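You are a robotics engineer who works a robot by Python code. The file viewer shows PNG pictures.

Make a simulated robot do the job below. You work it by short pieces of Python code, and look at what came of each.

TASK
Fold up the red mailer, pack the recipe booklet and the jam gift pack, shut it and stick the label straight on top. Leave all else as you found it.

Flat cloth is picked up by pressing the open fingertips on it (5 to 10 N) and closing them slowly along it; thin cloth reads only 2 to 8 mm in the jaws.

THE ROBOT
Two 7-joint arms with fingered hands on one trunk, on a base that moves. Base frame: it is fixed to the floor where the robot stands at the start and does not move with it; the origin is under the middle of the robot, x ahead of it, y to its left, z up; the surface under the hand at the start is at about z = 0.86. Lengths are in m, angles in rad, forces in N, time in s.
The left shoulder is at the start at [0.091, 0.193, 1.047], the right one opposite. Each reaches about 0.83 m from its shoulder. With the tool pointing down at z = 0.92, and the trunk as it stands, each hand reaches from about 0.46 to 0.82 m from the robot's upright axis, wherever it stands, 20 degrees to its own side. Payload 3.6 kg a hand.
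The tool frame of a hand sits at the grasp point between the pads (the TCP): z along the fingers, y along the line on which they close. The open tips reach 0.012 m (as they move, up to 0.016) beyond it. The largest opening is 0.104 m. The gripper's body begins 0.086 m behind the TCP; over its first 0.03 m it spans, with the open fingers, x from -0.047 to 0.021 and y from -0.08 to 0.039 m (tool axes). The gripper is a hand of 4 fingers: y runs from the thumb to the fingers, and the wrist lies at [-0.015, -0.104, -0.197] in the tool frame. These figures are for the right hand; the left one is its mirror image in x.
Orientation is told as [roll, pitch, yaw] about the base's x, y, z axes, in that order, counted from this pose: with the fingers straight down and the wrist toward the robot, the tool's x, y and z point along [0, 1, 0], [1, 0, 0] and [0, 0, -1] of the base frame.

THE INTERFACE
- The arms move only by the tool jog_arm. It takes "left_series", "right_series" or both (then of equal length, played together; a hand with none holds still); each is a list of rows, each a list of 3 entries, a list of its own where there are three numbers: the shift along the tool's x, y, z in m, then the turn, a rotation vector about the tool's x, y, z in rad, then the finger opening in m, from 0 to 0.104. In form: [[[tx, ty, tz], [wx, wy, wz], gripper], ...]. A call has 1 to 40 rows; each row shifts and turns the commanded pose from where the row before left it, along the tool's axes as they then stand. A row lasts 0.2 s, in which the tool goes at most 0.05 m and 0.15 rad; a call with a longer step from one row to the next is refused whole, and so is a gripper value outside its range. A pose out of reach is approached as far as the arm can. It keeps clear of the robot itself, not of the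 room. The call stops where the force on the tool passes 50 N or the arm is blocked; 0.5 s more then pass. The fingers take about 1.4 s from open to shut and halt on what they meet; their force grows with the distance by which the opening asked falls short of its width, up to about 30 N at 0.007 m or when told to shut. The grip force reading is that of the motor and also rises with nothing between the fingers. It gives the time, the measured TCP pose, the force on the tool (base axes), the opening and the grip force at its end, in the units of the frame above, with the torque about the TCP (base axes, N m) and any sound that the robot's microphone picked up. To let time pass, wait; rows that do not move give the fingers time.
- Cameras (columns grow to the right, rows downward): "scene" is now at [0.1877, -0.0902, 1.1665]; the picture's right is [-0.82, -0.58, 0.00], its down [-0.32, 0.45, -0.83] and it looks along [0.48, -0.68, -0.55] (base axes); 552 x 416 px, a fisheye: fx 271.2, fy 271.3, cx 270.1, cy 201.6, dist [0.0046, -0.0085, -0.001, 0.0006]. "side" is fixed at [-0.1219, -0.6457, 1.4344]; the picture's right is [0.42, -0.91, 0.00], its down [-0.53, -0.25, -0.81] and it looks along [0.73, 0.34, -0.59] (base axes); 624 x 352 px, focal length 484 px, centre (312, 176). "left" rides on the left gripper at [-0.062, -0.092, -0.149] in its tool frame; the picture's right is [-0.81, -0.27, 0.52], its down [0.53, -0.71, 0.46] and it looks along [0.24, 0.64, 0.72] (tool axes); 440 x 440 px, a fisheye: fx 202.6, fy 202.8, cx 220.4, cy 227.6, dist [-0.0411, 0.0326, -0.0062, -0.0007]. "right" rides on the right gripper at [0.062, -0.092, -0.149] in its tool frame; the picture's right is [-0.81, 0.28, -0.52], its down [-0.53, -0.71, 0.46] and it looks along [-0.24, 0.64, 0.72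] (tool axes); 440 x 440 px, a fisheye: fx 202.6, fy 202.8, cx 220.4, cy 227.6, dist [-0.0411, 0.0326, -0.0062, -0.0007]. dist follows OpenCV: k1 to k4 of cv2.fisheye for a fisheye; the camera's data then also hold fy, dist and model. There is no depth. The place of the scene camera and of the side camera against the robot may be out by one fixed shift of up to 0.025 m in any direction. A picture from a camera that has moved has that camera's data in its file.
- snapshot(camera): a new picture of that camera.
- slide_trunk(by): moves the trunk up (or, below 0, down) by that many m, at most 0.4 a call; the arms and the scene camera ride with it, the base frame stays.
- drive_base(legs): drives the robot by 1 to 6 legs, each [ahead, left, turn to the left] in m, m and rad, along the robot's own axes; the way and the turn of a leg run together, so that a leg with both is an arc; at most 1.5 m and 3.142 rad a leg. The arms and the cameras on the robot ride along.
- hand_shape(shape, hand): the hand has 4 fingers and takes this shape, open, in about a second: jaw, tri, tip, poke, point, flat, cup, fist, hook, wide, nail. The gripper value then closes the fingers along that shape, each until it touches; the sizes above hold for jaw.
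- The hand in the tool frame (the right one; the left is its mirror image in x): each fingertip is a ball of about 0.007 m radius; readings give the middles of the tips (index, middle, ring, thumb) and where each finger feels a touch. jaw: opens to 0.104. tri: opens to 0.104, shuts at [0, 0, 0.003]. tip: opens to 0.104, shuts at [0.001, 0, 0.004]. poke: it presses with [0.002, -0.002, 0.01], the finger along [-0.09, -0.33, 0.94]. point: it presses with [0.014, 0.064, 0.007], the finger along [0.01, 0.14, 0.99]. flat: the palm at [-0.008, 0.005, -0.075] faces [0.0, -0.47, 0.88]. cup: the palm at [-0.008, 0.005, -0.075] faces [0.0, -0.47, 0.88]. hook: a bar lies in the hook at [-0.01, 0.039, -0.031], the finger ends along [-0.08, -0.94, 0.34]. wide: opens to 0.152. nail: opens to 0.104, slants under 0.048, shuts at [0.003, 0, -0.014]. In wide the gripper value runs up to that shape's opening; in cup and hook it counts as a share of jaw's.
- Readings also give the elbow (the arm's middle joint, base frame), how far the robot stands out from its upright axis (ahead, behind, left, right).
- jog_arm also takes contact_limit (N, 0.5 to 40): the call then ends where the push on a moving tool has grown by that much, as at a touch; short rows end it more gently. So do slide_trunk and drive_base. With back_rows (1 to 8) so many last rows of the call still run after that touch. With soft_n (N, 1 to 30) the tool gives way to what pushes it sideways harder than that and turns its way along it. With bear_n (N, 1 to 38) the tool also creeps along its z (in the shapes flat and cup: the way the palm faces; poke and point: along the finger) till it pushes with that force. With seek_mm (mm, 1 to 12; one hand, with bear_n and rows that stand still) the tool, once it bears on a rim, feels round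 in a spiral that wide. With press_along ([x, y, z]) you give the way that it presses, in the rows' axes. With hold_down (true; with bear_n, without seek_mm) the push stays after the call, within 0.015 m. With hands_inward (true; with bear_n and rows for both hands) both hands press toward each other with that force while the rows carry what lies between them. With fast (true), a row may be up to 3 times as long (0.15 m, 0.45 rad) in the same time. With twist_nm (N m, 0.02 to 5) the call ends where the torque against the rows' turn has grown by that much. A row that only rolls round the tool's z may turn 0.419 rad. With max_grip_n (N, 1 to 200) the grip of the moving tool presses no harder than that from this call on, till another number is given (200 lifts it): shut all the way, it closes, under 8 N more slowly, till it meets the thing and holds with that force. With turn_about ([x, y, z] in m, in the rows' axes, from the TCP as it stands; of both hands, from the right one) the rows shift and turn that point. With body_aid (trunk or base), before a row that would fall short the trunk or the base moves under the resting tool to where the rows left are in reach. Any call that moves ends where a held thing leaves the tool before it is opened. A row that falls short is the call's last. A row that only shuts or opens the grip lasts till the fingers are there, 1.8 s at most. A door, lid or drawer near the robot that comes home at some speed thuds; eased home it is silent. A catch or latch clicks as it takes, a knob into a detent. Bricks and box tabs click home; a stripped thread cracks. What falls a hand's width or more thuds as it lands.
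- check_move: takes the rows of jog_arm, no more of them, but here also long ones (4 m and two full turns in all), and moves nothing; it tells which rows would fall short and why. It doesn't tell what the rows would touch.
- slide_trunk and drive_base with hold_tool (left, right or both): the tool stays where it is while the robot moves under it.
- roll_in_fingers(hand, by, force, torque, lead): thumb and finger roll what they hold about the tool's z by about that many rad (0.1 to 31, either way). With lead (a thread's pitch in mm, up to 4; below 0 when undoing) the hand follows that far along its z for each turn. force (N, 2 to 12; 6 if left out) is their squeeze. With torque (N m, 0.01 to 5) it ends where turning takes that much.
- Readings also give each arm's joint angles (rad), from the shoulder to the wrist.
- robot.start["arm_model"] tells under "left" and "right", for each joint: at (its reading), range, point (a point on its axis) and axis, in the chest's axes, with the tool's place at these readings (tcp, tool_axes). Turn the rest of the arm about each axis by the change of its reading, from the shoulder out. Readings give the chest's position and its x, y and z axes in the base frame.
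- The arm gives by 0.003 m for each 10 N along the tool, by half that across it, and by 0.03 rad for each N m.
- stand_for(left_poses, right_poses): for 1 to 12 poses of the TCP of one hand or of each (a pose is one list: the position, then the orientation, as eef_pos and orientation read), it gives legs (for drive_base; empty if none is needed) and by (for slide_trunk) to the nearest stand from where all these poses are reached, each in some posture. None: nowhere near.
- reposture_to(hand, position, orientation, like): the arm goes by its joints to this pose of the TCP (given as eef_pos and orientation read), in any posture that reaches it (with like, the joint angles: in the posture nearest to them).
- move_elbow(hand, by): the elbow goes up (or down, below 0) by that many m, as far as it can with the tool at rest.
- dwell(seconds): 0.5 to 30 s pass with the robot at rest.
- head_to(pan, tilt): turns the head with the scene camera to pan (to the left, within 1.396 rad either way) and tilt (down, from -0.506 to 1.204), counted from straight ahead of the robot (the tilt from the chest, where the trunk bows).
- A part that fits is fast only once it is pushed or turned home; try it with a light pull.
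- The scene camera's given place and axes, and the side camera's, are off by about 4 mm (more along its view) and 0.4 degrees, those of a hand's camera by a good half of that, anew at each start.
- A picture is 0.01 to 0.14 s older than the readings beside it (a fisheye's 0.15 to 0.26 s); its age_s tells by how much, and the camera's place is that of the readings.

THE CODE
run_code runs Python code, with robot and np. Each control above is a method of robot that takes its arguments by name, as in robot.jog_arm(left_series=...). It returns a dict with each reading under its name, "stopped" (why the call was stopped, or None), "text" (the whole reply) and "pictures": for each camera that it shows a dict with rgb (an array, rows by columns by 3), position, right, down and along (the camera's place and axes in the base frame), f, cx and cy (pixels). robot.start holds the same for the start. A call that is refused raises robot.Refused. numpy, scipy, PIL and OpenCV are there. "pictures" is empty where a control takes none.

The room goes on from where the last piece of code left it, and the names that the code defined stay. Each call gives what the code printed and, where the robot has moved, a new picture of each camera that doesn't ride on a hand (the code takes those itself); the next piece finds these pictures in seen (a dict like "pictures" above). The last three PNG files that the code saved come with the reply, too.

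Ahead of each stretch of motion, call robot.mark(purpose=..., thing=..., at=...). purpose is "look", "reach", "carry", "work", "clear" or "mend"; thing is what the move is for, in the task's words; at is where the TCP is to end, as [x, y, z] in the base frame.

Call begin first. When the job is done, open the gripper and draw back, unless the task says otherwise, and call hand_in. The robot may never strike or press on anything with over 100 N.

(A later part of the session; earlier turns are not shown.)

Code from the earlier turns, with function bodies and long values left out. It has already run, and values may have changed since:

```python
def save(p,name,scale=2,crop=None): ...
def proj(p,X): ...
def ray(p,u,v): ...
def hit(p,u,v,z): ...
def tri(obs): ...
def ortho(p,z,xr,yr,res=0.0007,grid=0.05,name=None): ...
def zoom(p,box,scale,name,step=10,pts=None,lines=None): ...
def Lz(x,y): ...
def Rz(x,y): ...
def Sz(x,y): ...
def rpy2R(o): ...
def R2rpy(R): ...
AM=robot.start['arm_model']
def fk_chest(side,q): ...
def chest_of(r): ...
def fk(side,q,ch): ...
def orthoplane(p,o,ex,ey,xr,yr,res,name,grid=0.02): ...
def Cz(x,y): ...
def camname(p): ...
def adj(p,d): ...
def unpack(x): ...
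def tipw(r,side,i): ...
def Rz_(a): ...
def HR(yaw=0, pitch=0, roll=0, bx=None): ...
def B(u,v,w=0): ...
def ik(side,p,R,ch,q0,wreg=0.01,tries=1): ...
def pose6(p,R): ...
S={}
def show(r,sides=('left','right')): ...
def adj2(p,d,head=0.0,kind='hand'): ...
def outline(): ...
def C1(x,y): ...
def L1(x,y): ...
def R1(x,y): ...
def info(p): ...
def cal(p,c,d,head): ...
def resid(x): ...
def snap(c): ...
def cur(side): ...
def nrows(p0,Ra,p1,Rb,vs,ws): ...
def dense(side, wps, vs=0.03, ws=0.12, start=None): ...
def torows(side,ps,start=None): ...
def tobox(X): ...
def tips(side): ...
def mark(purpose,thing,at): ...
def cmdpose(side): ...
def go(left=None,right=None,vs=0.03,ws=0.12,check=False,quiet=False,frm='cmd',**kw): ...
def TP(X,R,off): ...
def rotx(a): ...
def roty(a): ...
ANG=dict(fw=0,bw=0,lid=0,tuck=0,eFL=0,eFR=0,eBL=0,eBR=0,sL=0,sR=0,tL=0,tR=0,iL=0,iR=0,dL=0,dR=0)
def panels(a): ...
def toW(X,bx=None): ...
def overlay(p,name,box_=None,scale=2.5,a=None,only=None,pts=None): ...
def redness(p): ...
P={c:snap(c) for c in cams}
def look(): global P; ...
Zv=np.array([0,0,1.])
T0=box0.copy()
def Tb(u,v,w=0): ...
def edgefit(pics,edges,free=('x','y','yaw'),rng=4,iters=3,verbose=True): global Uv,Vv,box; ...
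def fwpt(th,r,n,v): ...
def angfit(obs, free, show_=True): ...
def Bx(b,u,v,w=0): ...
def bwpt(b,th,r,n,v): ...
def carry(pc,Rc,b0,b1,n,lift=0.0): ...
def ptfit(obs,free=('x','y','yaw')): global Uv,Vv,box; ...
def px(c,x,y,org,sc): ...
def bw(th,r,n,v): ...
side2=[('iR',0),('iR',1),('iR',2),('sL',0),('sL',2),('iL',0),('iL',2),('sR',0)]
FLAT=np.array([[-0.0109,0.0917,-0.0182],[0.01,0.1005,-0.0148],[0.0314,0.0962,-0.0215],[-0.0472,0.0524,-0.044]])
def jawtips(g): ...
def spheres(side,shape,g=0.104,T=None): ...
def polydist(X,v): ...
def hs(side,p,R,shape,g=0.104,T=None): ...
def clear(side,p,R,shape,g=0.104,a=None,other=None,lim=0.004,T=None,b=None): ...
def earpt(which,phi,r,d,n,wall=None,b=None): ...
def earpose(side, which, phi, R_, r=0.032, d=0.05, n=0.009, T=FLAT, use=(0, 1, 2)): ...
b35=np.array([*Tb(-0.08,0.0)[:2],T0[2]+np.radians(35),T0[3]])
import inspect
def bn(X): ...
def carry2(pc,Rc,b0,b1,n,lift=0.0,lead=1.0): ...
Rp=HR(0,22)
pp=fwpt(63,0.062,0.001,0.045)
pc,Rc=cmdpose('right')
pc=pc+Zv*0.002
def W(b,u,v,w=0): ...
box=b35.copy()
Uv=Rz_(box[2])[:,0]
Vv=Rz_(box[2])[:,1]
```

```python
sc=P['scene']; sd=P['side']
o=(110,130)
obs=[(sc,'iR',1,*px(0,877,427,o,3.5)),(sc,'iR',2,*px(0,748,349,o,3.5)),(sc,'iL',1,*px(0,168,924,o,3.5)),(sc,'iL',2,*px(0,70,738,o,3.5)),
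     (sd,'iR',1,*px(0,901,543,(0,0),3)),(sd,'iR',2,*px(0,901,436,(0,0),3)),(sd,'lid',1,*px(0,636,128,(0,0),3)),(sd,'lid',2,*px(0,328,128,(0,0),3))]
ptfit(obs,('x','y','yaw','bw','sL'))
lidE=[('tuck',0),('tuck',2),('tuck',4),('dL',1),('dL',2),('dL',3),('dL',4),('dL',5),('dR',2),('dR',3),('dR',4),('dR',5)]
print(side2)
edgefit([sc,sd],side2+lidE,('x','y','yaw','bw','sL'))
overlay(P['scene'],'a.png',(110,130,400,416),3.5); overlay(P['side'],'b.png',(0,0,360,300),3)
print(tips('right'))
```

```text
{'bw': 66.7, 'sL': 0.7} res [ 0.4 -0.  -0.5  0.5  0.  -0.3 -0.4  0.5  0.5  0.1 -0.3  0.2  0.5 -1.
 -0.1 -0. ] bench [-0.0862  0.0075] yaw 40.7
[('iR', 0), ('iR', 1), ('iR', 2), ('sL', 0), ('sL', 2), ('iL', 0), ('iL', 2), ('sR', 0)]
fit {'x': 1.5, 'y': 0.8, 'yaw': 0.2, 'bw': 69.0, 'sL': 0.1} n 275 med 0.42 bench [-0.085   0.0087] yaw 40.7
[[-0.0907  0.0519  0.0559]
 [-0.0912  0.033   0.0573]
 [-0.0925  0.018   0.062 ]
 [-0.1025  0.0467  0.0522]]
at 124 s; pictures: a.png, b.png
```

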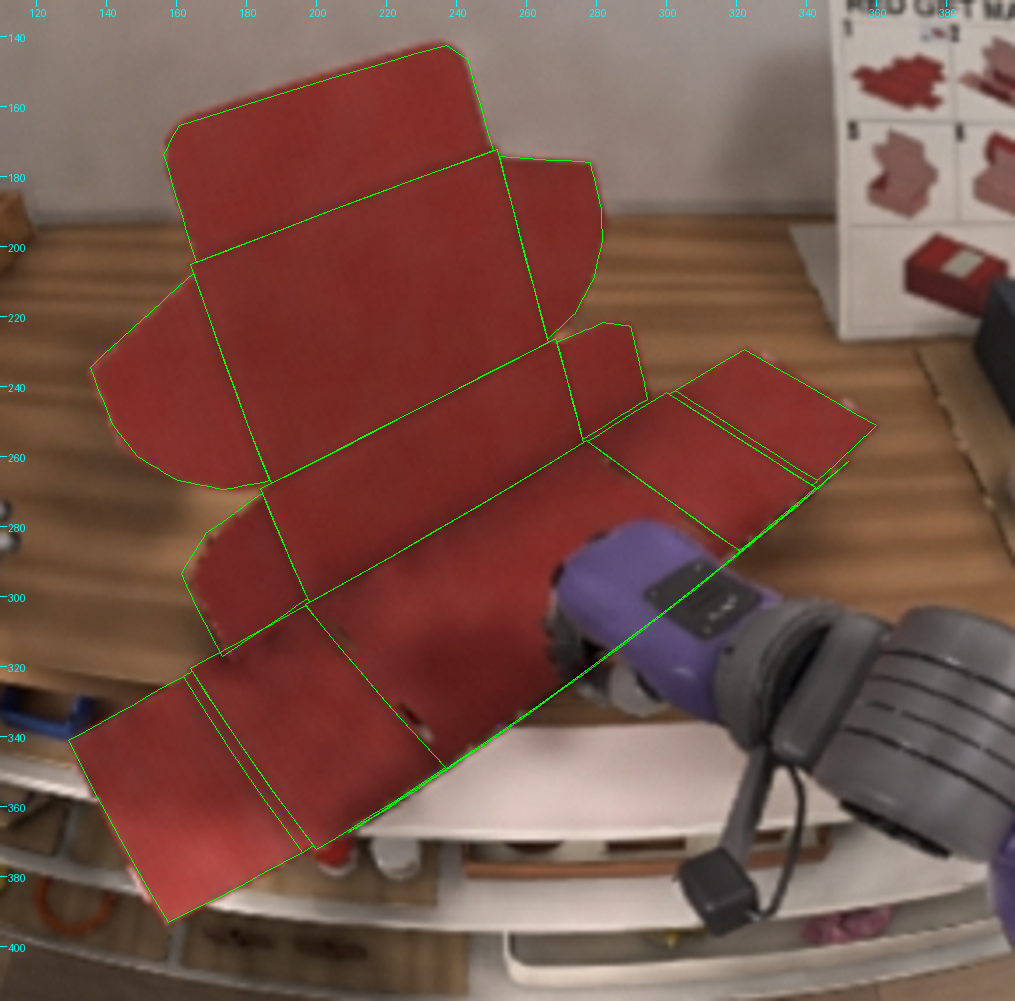

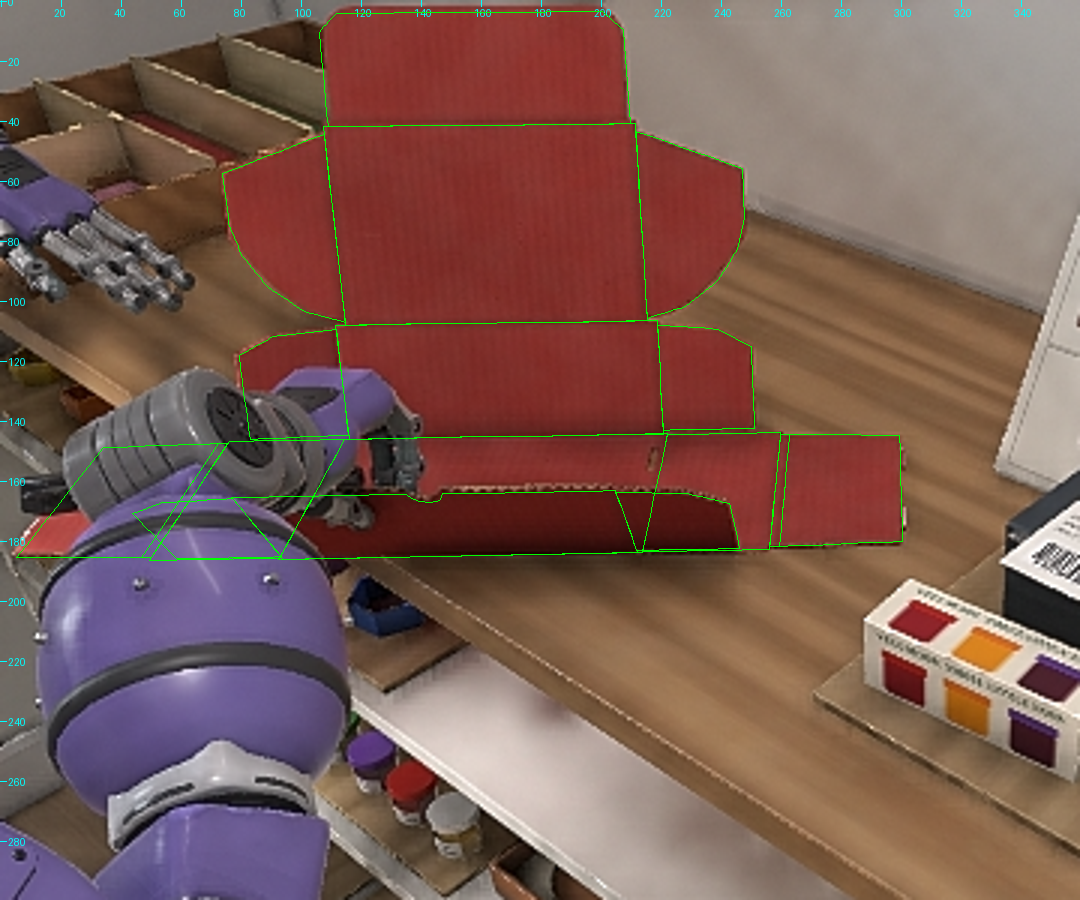

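```python
ANG['fw']=68; ANG['sL']=0
Rh=HR(0,-5); ph=TP(B(0.003,0.018,0.007),Rh,[-0.011,0.059,0.004])
print('hold',tobox(ph),clear('right',ph,Rh,'jaw',0.104,a={'fw':79}))
go(right=[(ph,Rh,0.104)],check=True)
OTH=hs('right',ph,Rh,'jaw',0.104)
ch=chest_of(S['r']); q=np.array(S['r']['left_joint angles'])
def earplan(which,seq,q,verbose=True):
    out=[]; key='bw' if which[1]=='B' else 'fw'; old=ANG[key]
    for phi,wall,yaw,pit,r_,d_,n_ in seq:
        ANG[key]=wall; R_=HR(yaw,pit); p_=earpose('left',which,phi,R_,r_,d_,n_)
        q,e,ea,mg,pts=ik('left',p_,R_,ch,q)
        if verbose: print(phi,wall,tobox(p_).round(3),'tipsW',[(round(tobox(p_+R_@t)[2],3)) for t in FLAT[:3]],'ik %.3f %.2f mg %.2f'%(e,ea,mg),q.round(2),clear('left',p_,R_,'flat',a={which:phi,'fw':max(79,ANG['fw'])},other=OTH))
        out.append((p_,R_))
    ANG[key]=old
    return out,q
seqB=[(5,69,-112,10,0.022,0.052,0.016),(15,76,-112,10,0.021,0.053,0.008),(30,82,-110,10,0.02,0.053,0.008),(50,83,-108,10,0.02,0.053,0.008),(70,78,-104,10,0.02,0.053,0.008),(90,72,-100,10,0.02,0.053,0.008),(110,68,-95,10,0.02,0.053,0.008),(125,64,-90,10,0.02,0.053,0.008),(142,62,-88,10,0.02,0.053,0.008)]
oB,q=earplan('eBL',seqB,q)
seqF=[(-5,79,-78,15,0.022,0.052,0.016),(15,82,-78,15,0.021,0.053,0.008),(30,85,-80,15,0.02,0.053,0.008),(50,85,-84,15,0.02,0.053,0.008),(70,82,-88,15,0.02,0.053,0.008),(90,79,-92,15,0.022,0.053,0.008),(110,79,-98,15,0.026,0.053,0.008),(125,79,-102,15,0.03,0.053,0.008),(142,79,-105,15,0.03,0.053,0.008)]
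oF,q=earplan('eFL',seqF,q)
print(AM['left']['range'])
```

```text
hold [-0.05542686  0.029       0.01612697] base:index -2; fw:thumbB -6; BENCH:index 1
5 rows: every row is in reach
right 
5 69 [ 0.134  0.245 -0.017] tipsW [np.float64(0.016), np.float64(0.015), np.float64(0.02)] ik 0.000 0.00 mg 0.77 [ 0.93  0.87 -0.49  1.32  1.74 -1.24 -1.28] 
15 76 [ 0.114  0.246 -0.012] tipsW [np.float64(0.022), np.float64(0.02), np.float64(0.026)] ik 0.000 0.00 mg 0.81 [ 0.87  0.91 -0.48  1.44  1.74 -1.2  -1.21] eBL:index -1
30 82 [ 0.094  0.246 -0.011] tipsW [np.float64(0.023), np.float64(0.021), np.float64(0.027)] ik 0.000 0.00 mg 0.88 [ 0.79  0.95 -0.45  1.56  1.72 -1.13 -1.12] eBL:index -1
50 83 [ 0.068  0.243 -0.009] tipsW [np.float64(0.025), np.float64(0.023), np.float64(0.029)] ik 0.000 0.00 mg 0.81 [ 0.7   0.98 -0.43  1.7   1.67 -1.05 -1.  ] eBL:middle -1
70 78 [ 0.045  0.236 -0.004] tipsW [np.float64(0.03), np.float64(0.028), np.float64(0.034)] ik 0.000 0.00 mg 0.67 [ 0.64  1.   -0.42  1.84  1.57 -0.96 -0.83] eBL:middle -1
90 72 [0.027 0.219 0.001] tipsW [np.float64(0.035), np.float64(0.033), np.float64(0.039)] ik 0.000 0.00 mg 0.58 [ 0.63  0.98 -0.43  1.93  1.42 -0.91 -0.63] eBL:middle -1
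110 68 [0.015 0.199 0.002] tipsW [np.float64(0.036), np.float64(0.034), np.float64(0.04)] ik 0.000 0.00 mg 0.52 [ 0.63  0.93 -0.45  1.99  1.24 -0.91 -0.42] eBL:ring -1
125 64 [0.011 0.184 0.003] tipsW [np.float64(0.037), np.float64(0.035), np.float64(0.041)] ik 0.000 0.00 mg 0.49 [ 0.63  0.87 -0.46  2.03  1.08 -0.92 -0.26] eBL:ring -1
142 62 [ 0.015  0.169 -0.001] tipsW [np.float64(0.033), np.float64(0.031), np.float64(0.037)] ik 0.000 0.00 mg 0.52 [ 0.67  0.82 -0.49  2.    1.01 -0.94 -0.21] eBL:ring -1
-5 79 [-0.146  0.244 -0.028] tipsW [np.float64(0.013), np.float64(0.012), np.float64(0.018)] ik 0.000 0.00 mg 0.03 [-0.16  0.57 -0.25  2.48  0.37 -0.84 -0.06] 
15 82 [-0.119  0.247 -0.024] tipsW [np.float64(0.017), np.float64(0.016), np.float64(0.022)] ik 0.000 0.00 mg 0.06 [-0.11  0.65 -0.2   2.46  0.47 -0.82 -0.05] eFL:ring -1
30 85 [-0.101  0.246 -0.024] tipsW [np.float64(0.017), np.float64(0.016), np.float64(0.022)] ik 0.000 0.00 mg 0.10 [-0.05  0.72 -0.19  2.41  0.57 -0.8  -0.07] eFL:ring -1
50 85 [-0.077  0.24  -0.022] tipsW [np.float64(0.019), np.float64(0.018), np.float64(0.024)] ik 0.000 0.00 mg 0.18 [ 0.05  0.82 -0.2   2.34  0.75 -0.76 -0.14] eFL:ring -1
70 82 [-0.054  0.23  -0.017] tipsW [np.float64(0.024), np.float64(0.023), np.float64(0.029)] ik 0.000 0.00 mg 0.26 [ 0.18  0.88 -0.25  2.25  0.93 -0.75 -0.24] eFL:ring -1
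90 79 [-0.035  0.216 -0.01 ] tipsW [np.float64(0.032), np.float64(0.031), np.float64(0.036)] ik 0.000 0.00 mg 0.35 [ 0.32  0.89 -0.29  2.17  1.08 -0.79 -0.36] eFL:middle -1
110 79 [-0.02   0.196 -0.005] tipsW [np.float64(0.036), np.float64(0.035), np.float64(0.041)] ik 0.000 0.00 mg 0.46 [ 0.48  0.86 -0.35  2.05  1.24 -0.87 -0.53] eFL:middle -1
125 79 [-0.014  0.178 -0.002] tipsW [np.float64(0.039), np.float64(0.038), np.float64(0.043)] ik 0.000 0.00 mg 0.54 [ 0.59  0.82 -0.41  1.97  1.31 -0.93 -0.62] eFL:middle -1
142 79 [-0.011  0.16  -0.004] tipsW [np.float64(0.037), np.float64(0.036), np.float64(0.042)] ik 0.000 0.00 mg 0.61 [ 0.67  0.77 -0.46  1.9   1.34 -0.97 -0.68] eFL:index -1; HAND:ring-index 17
[[-1.15192, 2.96706], [-0.40143, 2.56563], [-2.56563, 2.56563], [0.03491, 2.51327], [-2.86234, 2.86234], [-2.00713, 2.00713], [-3.00197, 3.00197]]
at 124 s; pictures: scene, side
```

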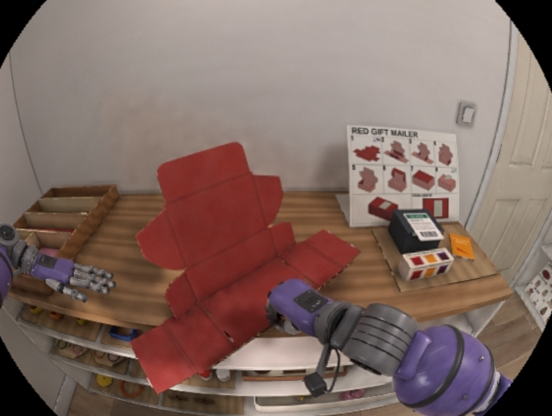

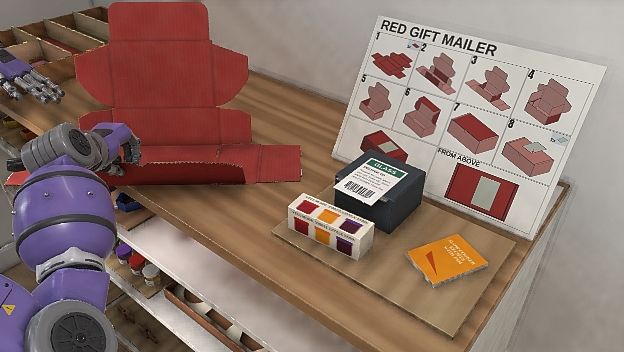

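```python
pc,Rc=cmdpose('right')
pL,RL=oB[0]; pL=pL+Uv*0.008+Zv*0.002
mark('reach','red mailer base and left back ear',ph)
go(right=[(pc,Rc,0.104,2),(ph+Zv*0.004,Rh,0.104,7)],left=[(pL+Vv*0.05+Uv*0.01+Zv*0.015,RL,0.104,6),(pL,RL,0.104,3)])
print(tips('right'),tips('left'))
mark('work','hold the red mailer down',ph)
go(right=[(ph,Rh,0.104,2),(ph,Rh,0.104,4)],bear_n=20,press_along=list(Rh.T@-Zv),hold_down=True)
print(tips('right'))
look(); edgefit([P['scene'],P['side']],side2+lidE,('x','y','yaw','bw'))
overlay(P['scene'],'a.png',(110,130,400,416),3.5); overlay(P['side'],'b.png',(0,0,360,300),3); overlay(P['left'],'c.png',None,2.2)
```

```text
t 127.2 stopped: None
  left box [ 0.1404  0.247  -0.0168] rpy [-0.004, -0.17, -1.493] F [-0.5  0.1 -0.6] gap 0.0962 grip 0.0 q [ 0.96  0.86 -0.5   1.28  1.74 -1.26 -1.29]
  right box [-0.0564  0.03    0.0219] rpy [0.002, 0.088, 0.467] F [-1.5  0.1  2.2] gap 0.093 grip 0.0 q [ 1.2   0.42 -0.94  1.77  0.74 -1.35  0.28]
  | right_touch: [-, -, -, [0.0035, -0.0361, -0.046]]
  | left joints allow a turn about the tool's z of: [1.92, -3.84]
  | right joints allow a turn about the tool's z of: [1.222, -1.92]
   err left [-0.0016  0.0021 -0.0013] 0.007
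   err right [-0.001   0.001   0.0018] 0.004
[[ 0.0016  0.0365  0.0148]
 [ 0.0022  0.0188  0.0128]
 [ 0.0038  0.003   0.0169]
 [-0.1111  0.0306  0.0243]] [[0.095  0.1677 0.0243]
 [0.1128 0.1509 0.0172]
 [0.1358 0.1484 0.023 ]
 [0.0851 0.217  0.0401]]
t 129.8 stopped: None
  left box [ 0.1397  0.2471 -0.0159] rpy [-0.004, -0.17, -1.493] F [ 0.8 -0.2  0.1] gap 0.0962 grip 0.0 q [ 0.96  0.86 -0.5   1.28  1.74 -1.26 -1.29]
  right box [-0.0545  0.0295  0.0141] rpy [-0.008, 0.039, 0.466] F [-5.3 -1.8 18.5] gap 0.0929 grip 0.1 q [ 1.17  0.43 -0.94  1.78  0.7  -1.28  0.27]
  | left_mean force: [0.09, 0.27, -0.13]
  | right_mean force: [-3.69, -2.34, 17.61]
  | right_still pressing with: 20
  | right_touch: [-, [-0.0075, 0.0594, 0.0106], -, -]
  | right joints allow a turn about the tool's z of: [1.396, -1.92]
   err right [ 0.0009  0.0005 -0.002 ] 0.049
[[ 0.0038  0.0359  0.0098]
 [ 0.0025  0.0184  0.0081]
 [ 0.0058  0.0024  0.0124]
 [-0.1134  0.0295  0.0146]]
fit {'x': 23.8, 'y': 8.0, 'yaw': 0.9, 'bw': 68.7} n 250 med 0.32 bench [-0.0639  0.0222] yaw 41.3
at 130 s; pictures: scene, side, a.png, b.png, c.png
```

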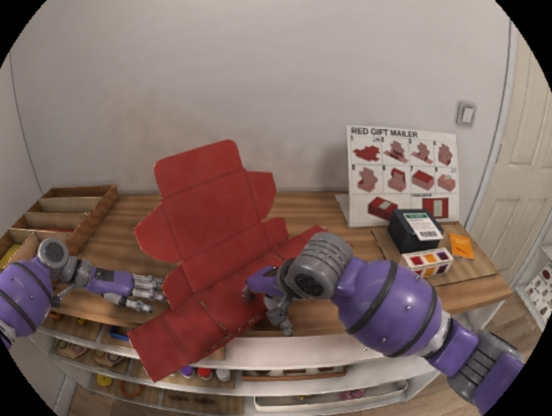

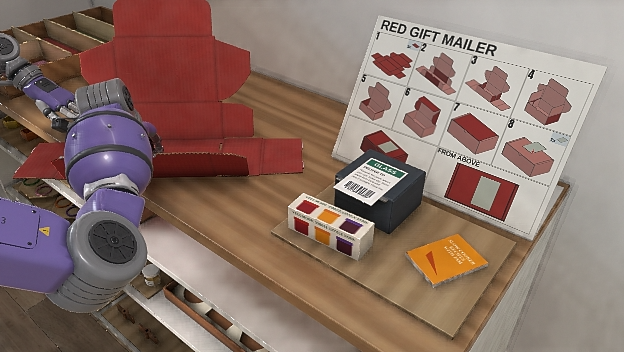

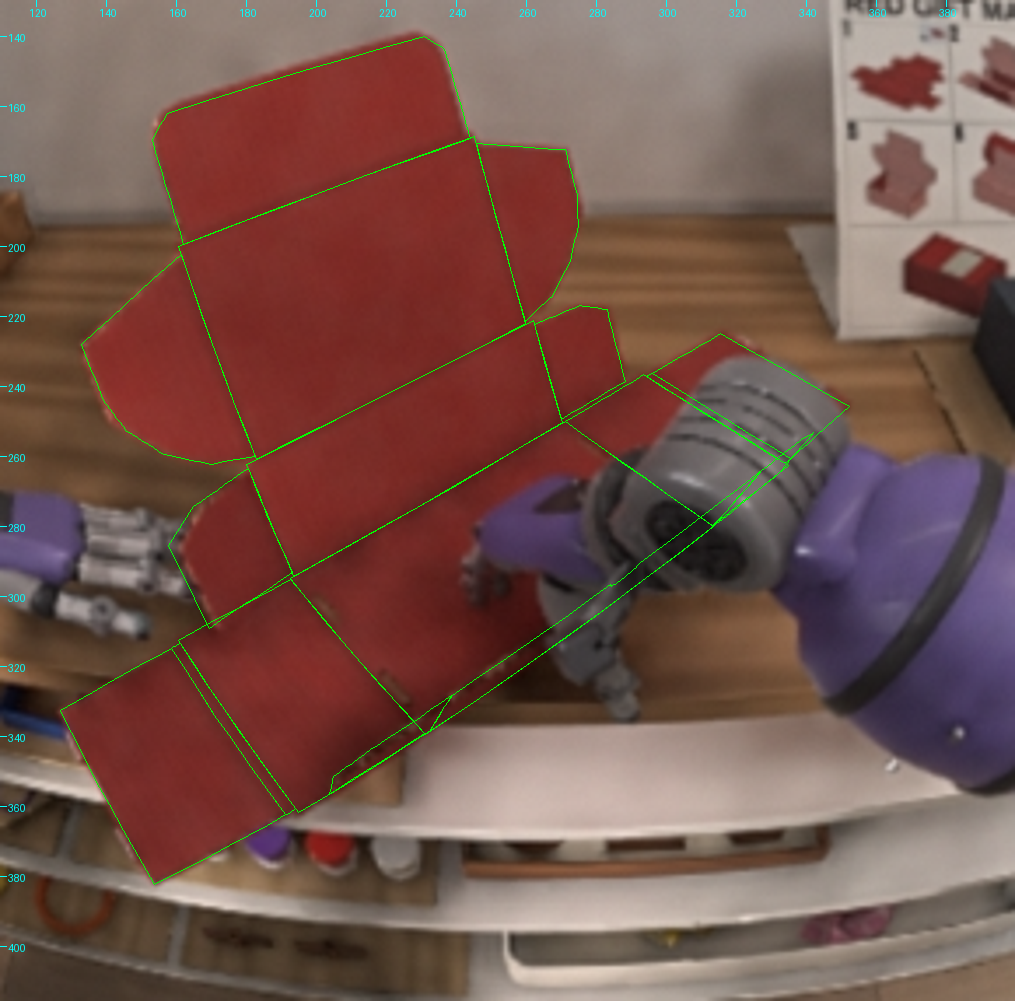

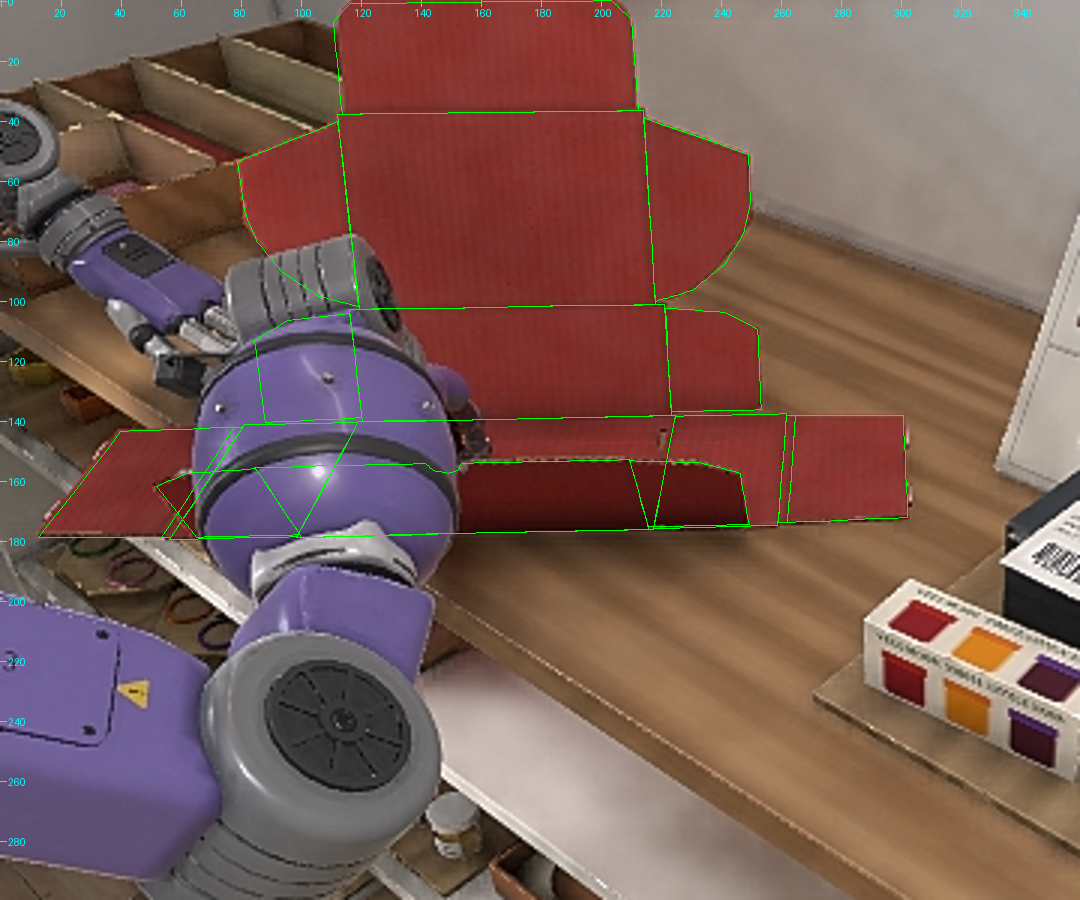

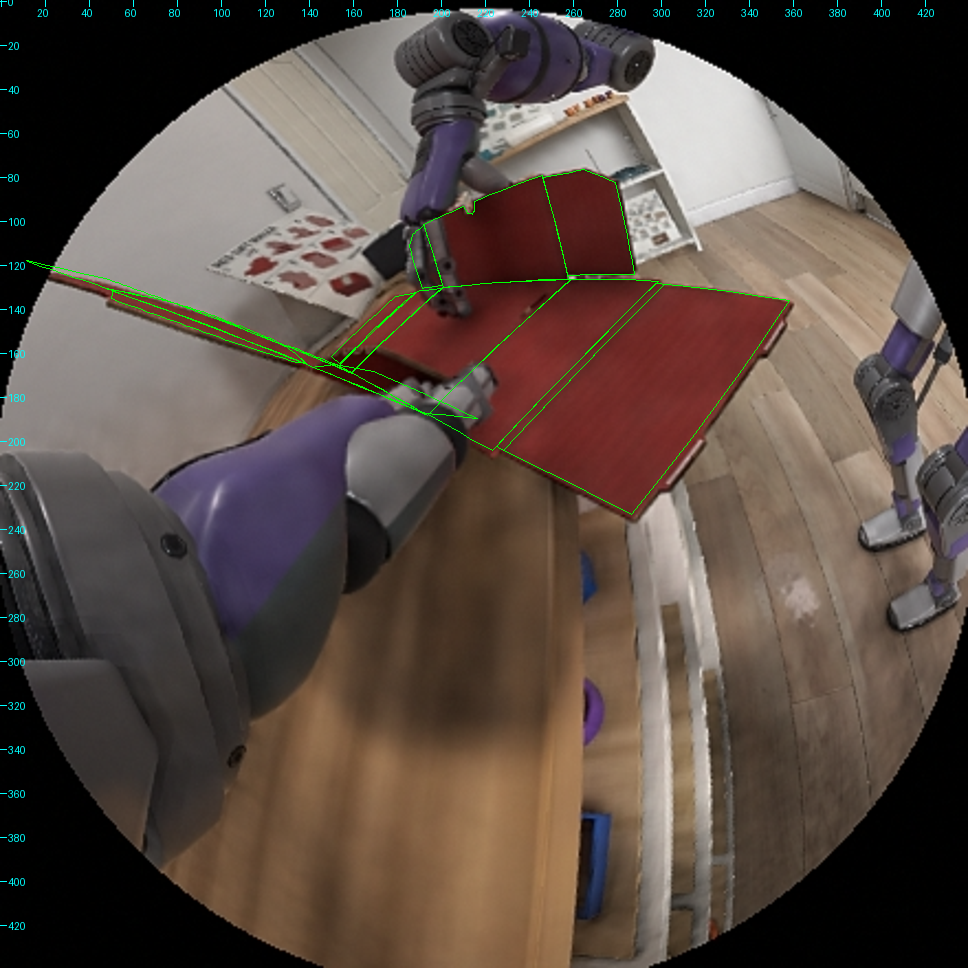

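```python
print(tips('left'),tips('right'))
edgefit([P['scene'],P['left']],[('fw',1),('fw',6),('eFL',1),('eFL',2),('eFL',3)],('fw',))
angfit([(P['scene'],'eBL',2,*px(0,183,552,(110,130),3.5)),(P['scene'],'eBL',1,*px(0,219,627,(110,130),3.5))],['eBL'])
overlay(P['scene'],'a.png',(130,230,260,340),8); overlay(P['left'],'c.png',(120,110,280,230),7,only=['eBL','sL'])
```

```text
[[0.0711 0.1706 0.0252]
 [0.0885 0.1521 0.0223]
 [0.1118 0.151  0.0239]
 [0.0617 0.2201 0.041 ]] [[-0.0207  0.0396  0.0098]
 [-0.0221  0.0221  0.0081]
 [-0.0189  0.0061  0.0124]
 [-0.1379  0.0343  0.0146]]
fit {'fw': 71.7} n 11 med 0.33 bench [-0.0639  0.0222] yaw 41.3
{'eBL': np.float64(21.0)} [-0.9 -0.7  0.5  1.8]
at 130 s; pictures: a.png, c.png
```

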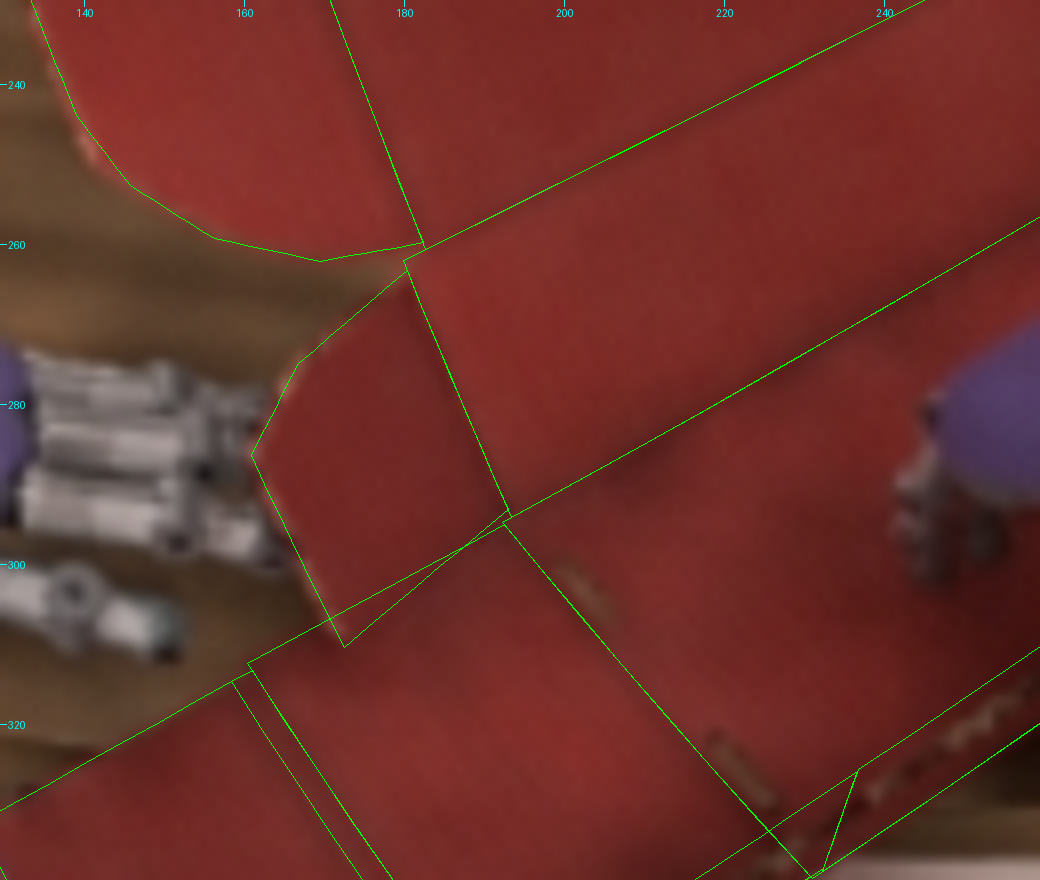

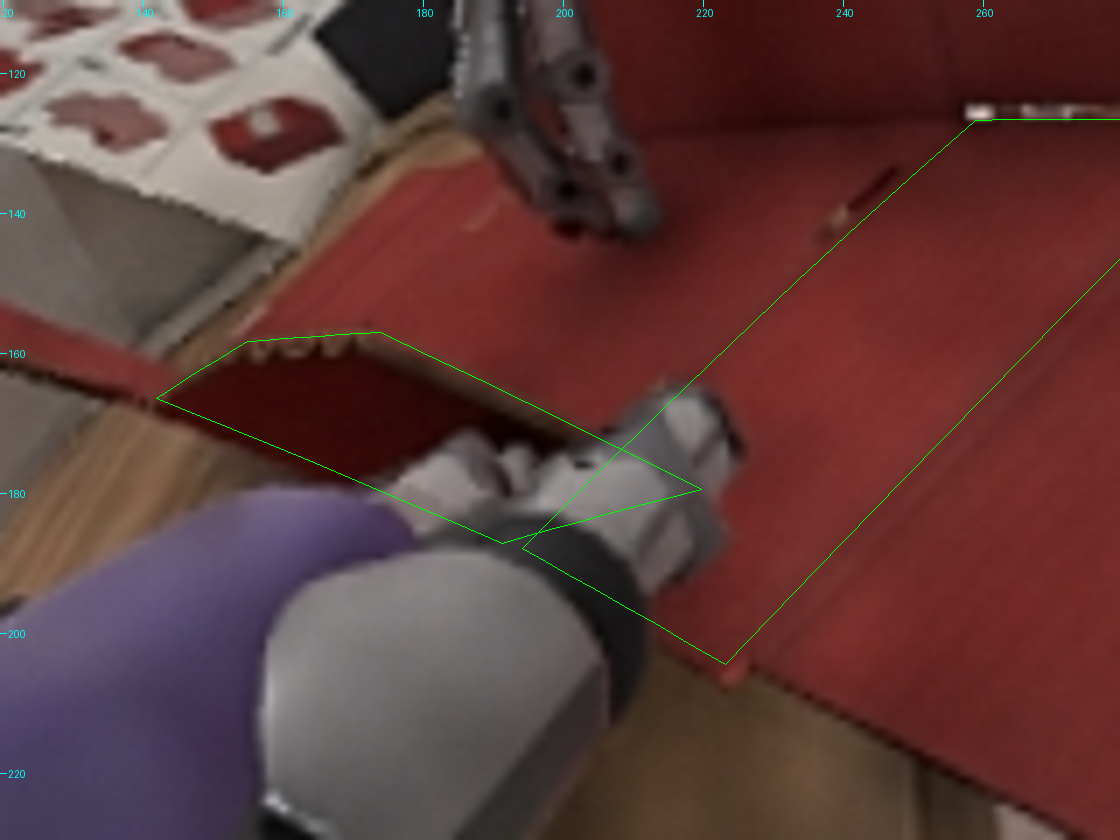

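```python
FL=np.array(S['r']['left_fingertips']); print(FL)
OTH=hs('right',*cur('right'),'jaw',0.104)
def earplan(which,seq,q,verbose=True,side='left',T=None):
    out=[]; key='bw' if which[1]=='B' else 'fw'; old=ANG[key]; T=FL if T is None else T; sg=np.array([1 if side=='left' else -1,1,1])
    for phi,wall,yaw,pit,r_,d_,n_ in seq:
        ANG[key]=wall; R_=HR(yaw,pit); p_=earpose(side,which,phi,R_,r_,d_,n_,T=T)
        q,e,ea,mg,pts=ik(side,p_,R_,chest_of(S['r']),q)
        if verbose: print(phi,wall,tobox(p_).round(3),'tipsW',[float(round(tobox(p_+R_@(t*sg))[2],3)) for t in T[:3]],'ik %.3f %.2f mg %.2f'%(e,ea,mg),clear(side,p_,R_,'flat',a={which:phi},other=OTH))
        out.append((p_,R_,0.104))
    ANG[key]=old
    return out,q
seqB=[(25,78,-112,10,0.021,0.053,0.008),(38,83,-110,10,0.02,0.053,0.008),(52,83,-108,10,0.02,0.053,0.008),(66,79,-105,10,0.02,0.053,0.008),(80,75,-102,10,0.02,0.053,0.007)]
oB,q=earplan('eBL',seqB,np.array(S['r']['left_joint angles']))
mark('work','red mailer left back ear',oB[-1][0])
go(left=oB,vs=0.015)
print(tips('left'))
look()
ANG['eBL']=75; edgefit([P['scene'],P['side']],side2+lidE,('x','y','yaw','bw'))
overlay(P['scene'],'a.png',(110,130,400,416),3.5); overlay(P['left'],'c.png',(60,40,380,300),3.5)
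```

```text
[[-0.0123  0.0962 -0.0251]
 [ 0.0109  0.106  -0.0206]
 [ 0.0328  0.0984 -0.0236]
 [-0.0401  0.0575 -0.0477]]
25 78 [ 0.106  0.248 -0.018] tipsW [0.024, 0.021, 0.023] ik 0.000 0.00 mg 0.79 eBL:index 4
38 83 [ 0.087  0.248 -0.018] tipsW [0.024, 0.021, 0.023] ik 0.000 0.00 mg 0.86 eBL:index 3
52 83 [ 0.067  0.247 -0.015] tipsW [0.026, 0.023, 0.025] ik 0.000 0.00 mg 0.91 eBL:middle 4
66 79 [ 0.05   0.242 -0.011] tipsW [0.03, 0.028, 0.029] ik 0.000 0.00 mg 0.80 eBL:middle 4
80 75 [ 0.037  0.232 -0.007] tipsW [0.035, 0.032, 0.034] ik 0.000 0.00 mg 0.72 eBL:middle 3
t 134.0 stopped: None
  left box [ 0.0355  0.2306 -0.0069] rpy [0.001, -0.174, -1.31] F [0.1 0.5 0. ] gap 0.0962 grip 0.1 q [ 0.7   0.99 -0.47  1.79  1.55 -0.94 -0.8 ]
  right box [-0.0783  0.0349  0.0138] rpy [-0.008, 0.032, 0.467] F [-4.4 -0.5 19.5] gap 0.0949 grip 0.1 q [ 1.16  0.43 -0.94  1.78  0.7  -1.27  0.27]
  | left_touch: [-, [0.0136, 0.1133, -0.0216], -, -]
  | right_still pressing with: 20
  | right_touch: [-, [-0.0081, 0.0642, 0.0107], -, [0.0086, -0.0292, -0.0607]]
  | left joints allow a turn about the tool's z of: [2.793, -2.967]
   err left [-0.0015 -0.0012 -0.0003] 0.003
[[ 0.0044  0.1448  0.0345]
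 [ 0.0236  0.13    0.0343]
 [ 0.048   0.1329  0.0334]
 [-0.0139  0.1917  0.05  ]]
fit {'x': 0.4, 'y': -0.2, 'yaw': -0.0, 'bw': 65.2} n 241 med 0.33 bench [-0.0635  0.0221] yaw 41.3
at 135 s; pictures: scene, side, a.png, c.png
```

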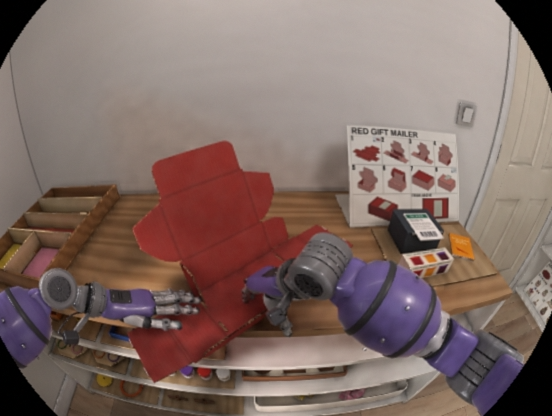

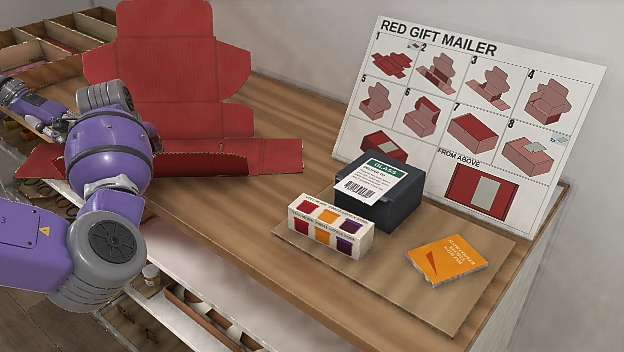

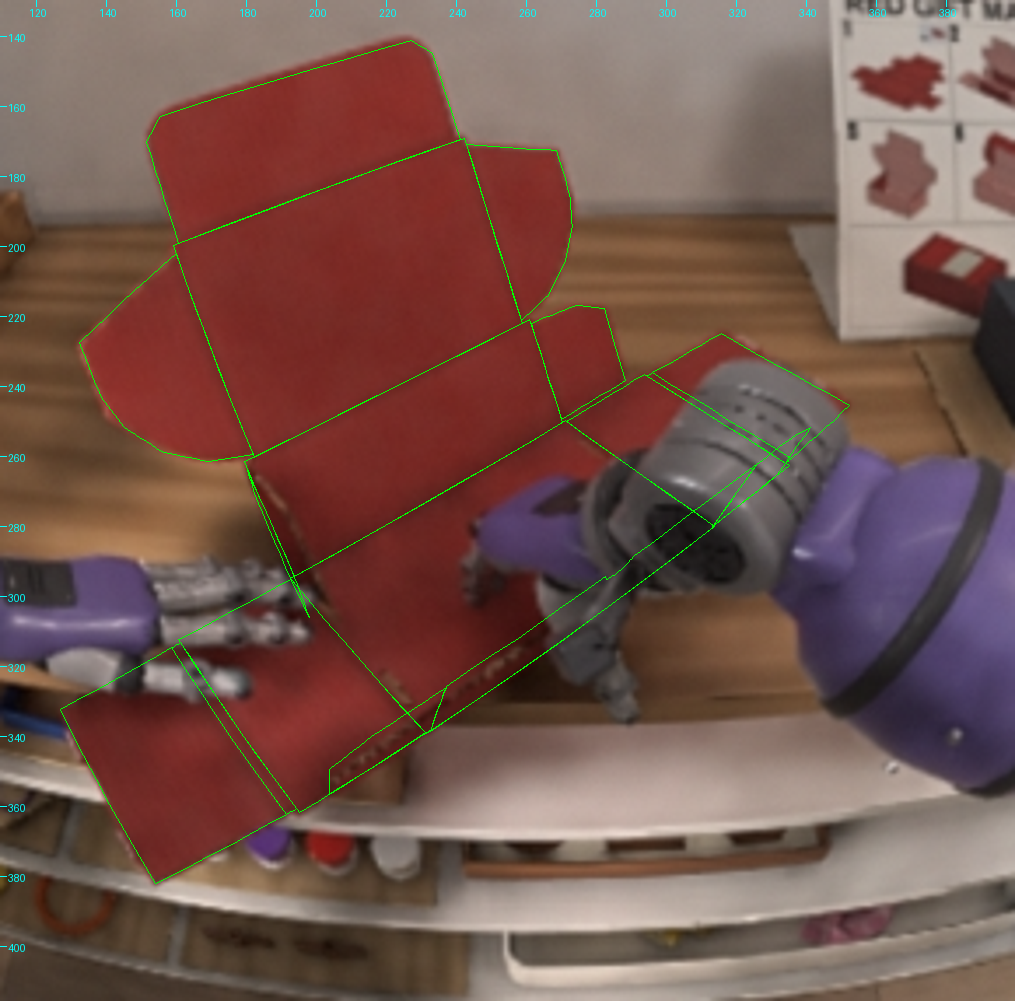

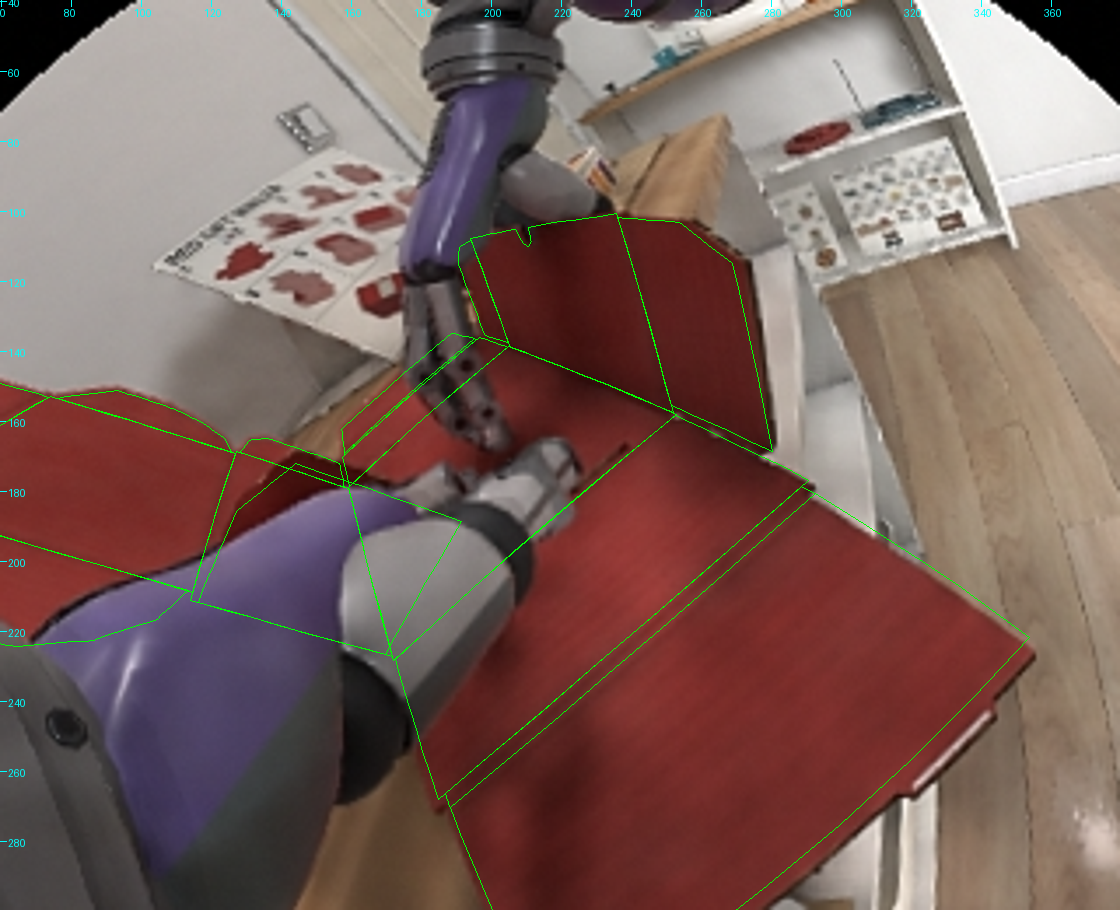

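```python
FL=np.array(S['r']['left_fingertips']); print(FL)
seqB=[(95,65,-100,10,0.02,0.052,0.007),(110,64,-96,10,0.022,0.052,0.007),(125,62,-92,10,0.022,0.052,0.007),(142,60,-90,10,0.022,0.052,0.007)]
oB,q=earplan('eBL',seqB,np.array(S['r']['left_joint angles']))
mark('work','red mailer left back ear',oB[-1][0])
go(left=oB,vs=0.015)
print(tips('left'))
look()
ANG['eBL']=135; ANG['bw']=58; edgefit([P['scene'],P['side']],side2+lidE,('x','y','yaw','bw'),rng=6)
overlay(P['scene'],'a.png',(110,130,400,416),3.5); overlay(P['left'],'c.png',(60,40,380,300),3.5)
```

```text
[[-0.0123  0.0962 -0.0251]
 [ 0.0095  0.1064 -0.0231]
 [ 0.0328  0.0984 -0.0236]
 [-0.0401  0.0575 -0.0477]]
95 65 [ 0.033  0.217 -0.001] tipsW [0.041, 0.041, 0.04] ik 0.000 0.00 mg 0.69 eBL:middle 2
110 64 [0.022 0.202 0.002] tipsW [0.043, 0.043, 0.042] ik 0.000 0.00 mg 0.63 eBL:ring 0
125 62 [0.016 0.186 0.001] tipsW [0.043, 0.042, 0.041] ik 0.000 0.00 mg 0.60 eBL:ring -0
142 60 [ 0.019  0.171 -0.002] tipsW [0.039, 0.039, 0.038] ik 0.000 0.00 mg 0.63 eBL:ring -1
t 137.4 stopped: None
  left box [ 0.0186  0.1729 -0.0037] rpy [-0.005, -0.174, -1.101] F [-0.9 -0.4 -0.3] gap 0.0962 grip 0.1 q [ 0.78  0.87 -0.56  1.88  1.16 -0.89 -0.32]
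  right box [-0.0757  0.0357  0.0143] rpy [-0.01, 0.029, 0.467] F [-1.9 -0.8 20.2] gap 0.0902 grip 0.1 q [ 1.17  0.43 -0.94  1.78  0.69 -1.27  0.27]
  | left_touch: [-, -, [0.0358, 0.1043, -0.0221], -]
  | right_still pressing with: 20
  | right_touch: [-, [-0.0074, 0.0623, 0.0117], -, [0.0094, -0.0287, -0.0597]]
  | left joints allow a turn about the tool's z of: [2.967, -2.618]
   err left [-0.0008  0.0014 -0.0014] 0.006
[[ 0.0061  0.0825  0.0377]
 [ 0.0293  0.0718  0.0347]
 [ 0.0505  0.0819  0.0342]
 [-0.0214  0.1247  0.0534]]
fit {'x': 0.0, 'y': 0.0, 'yaw': 0.1, 'bw': 62.1} n 247 med 0.31 bench [-0.0634  0.0221] yaw 41.3
at 138 s; pictures: scene, side, a.png, c.png
```

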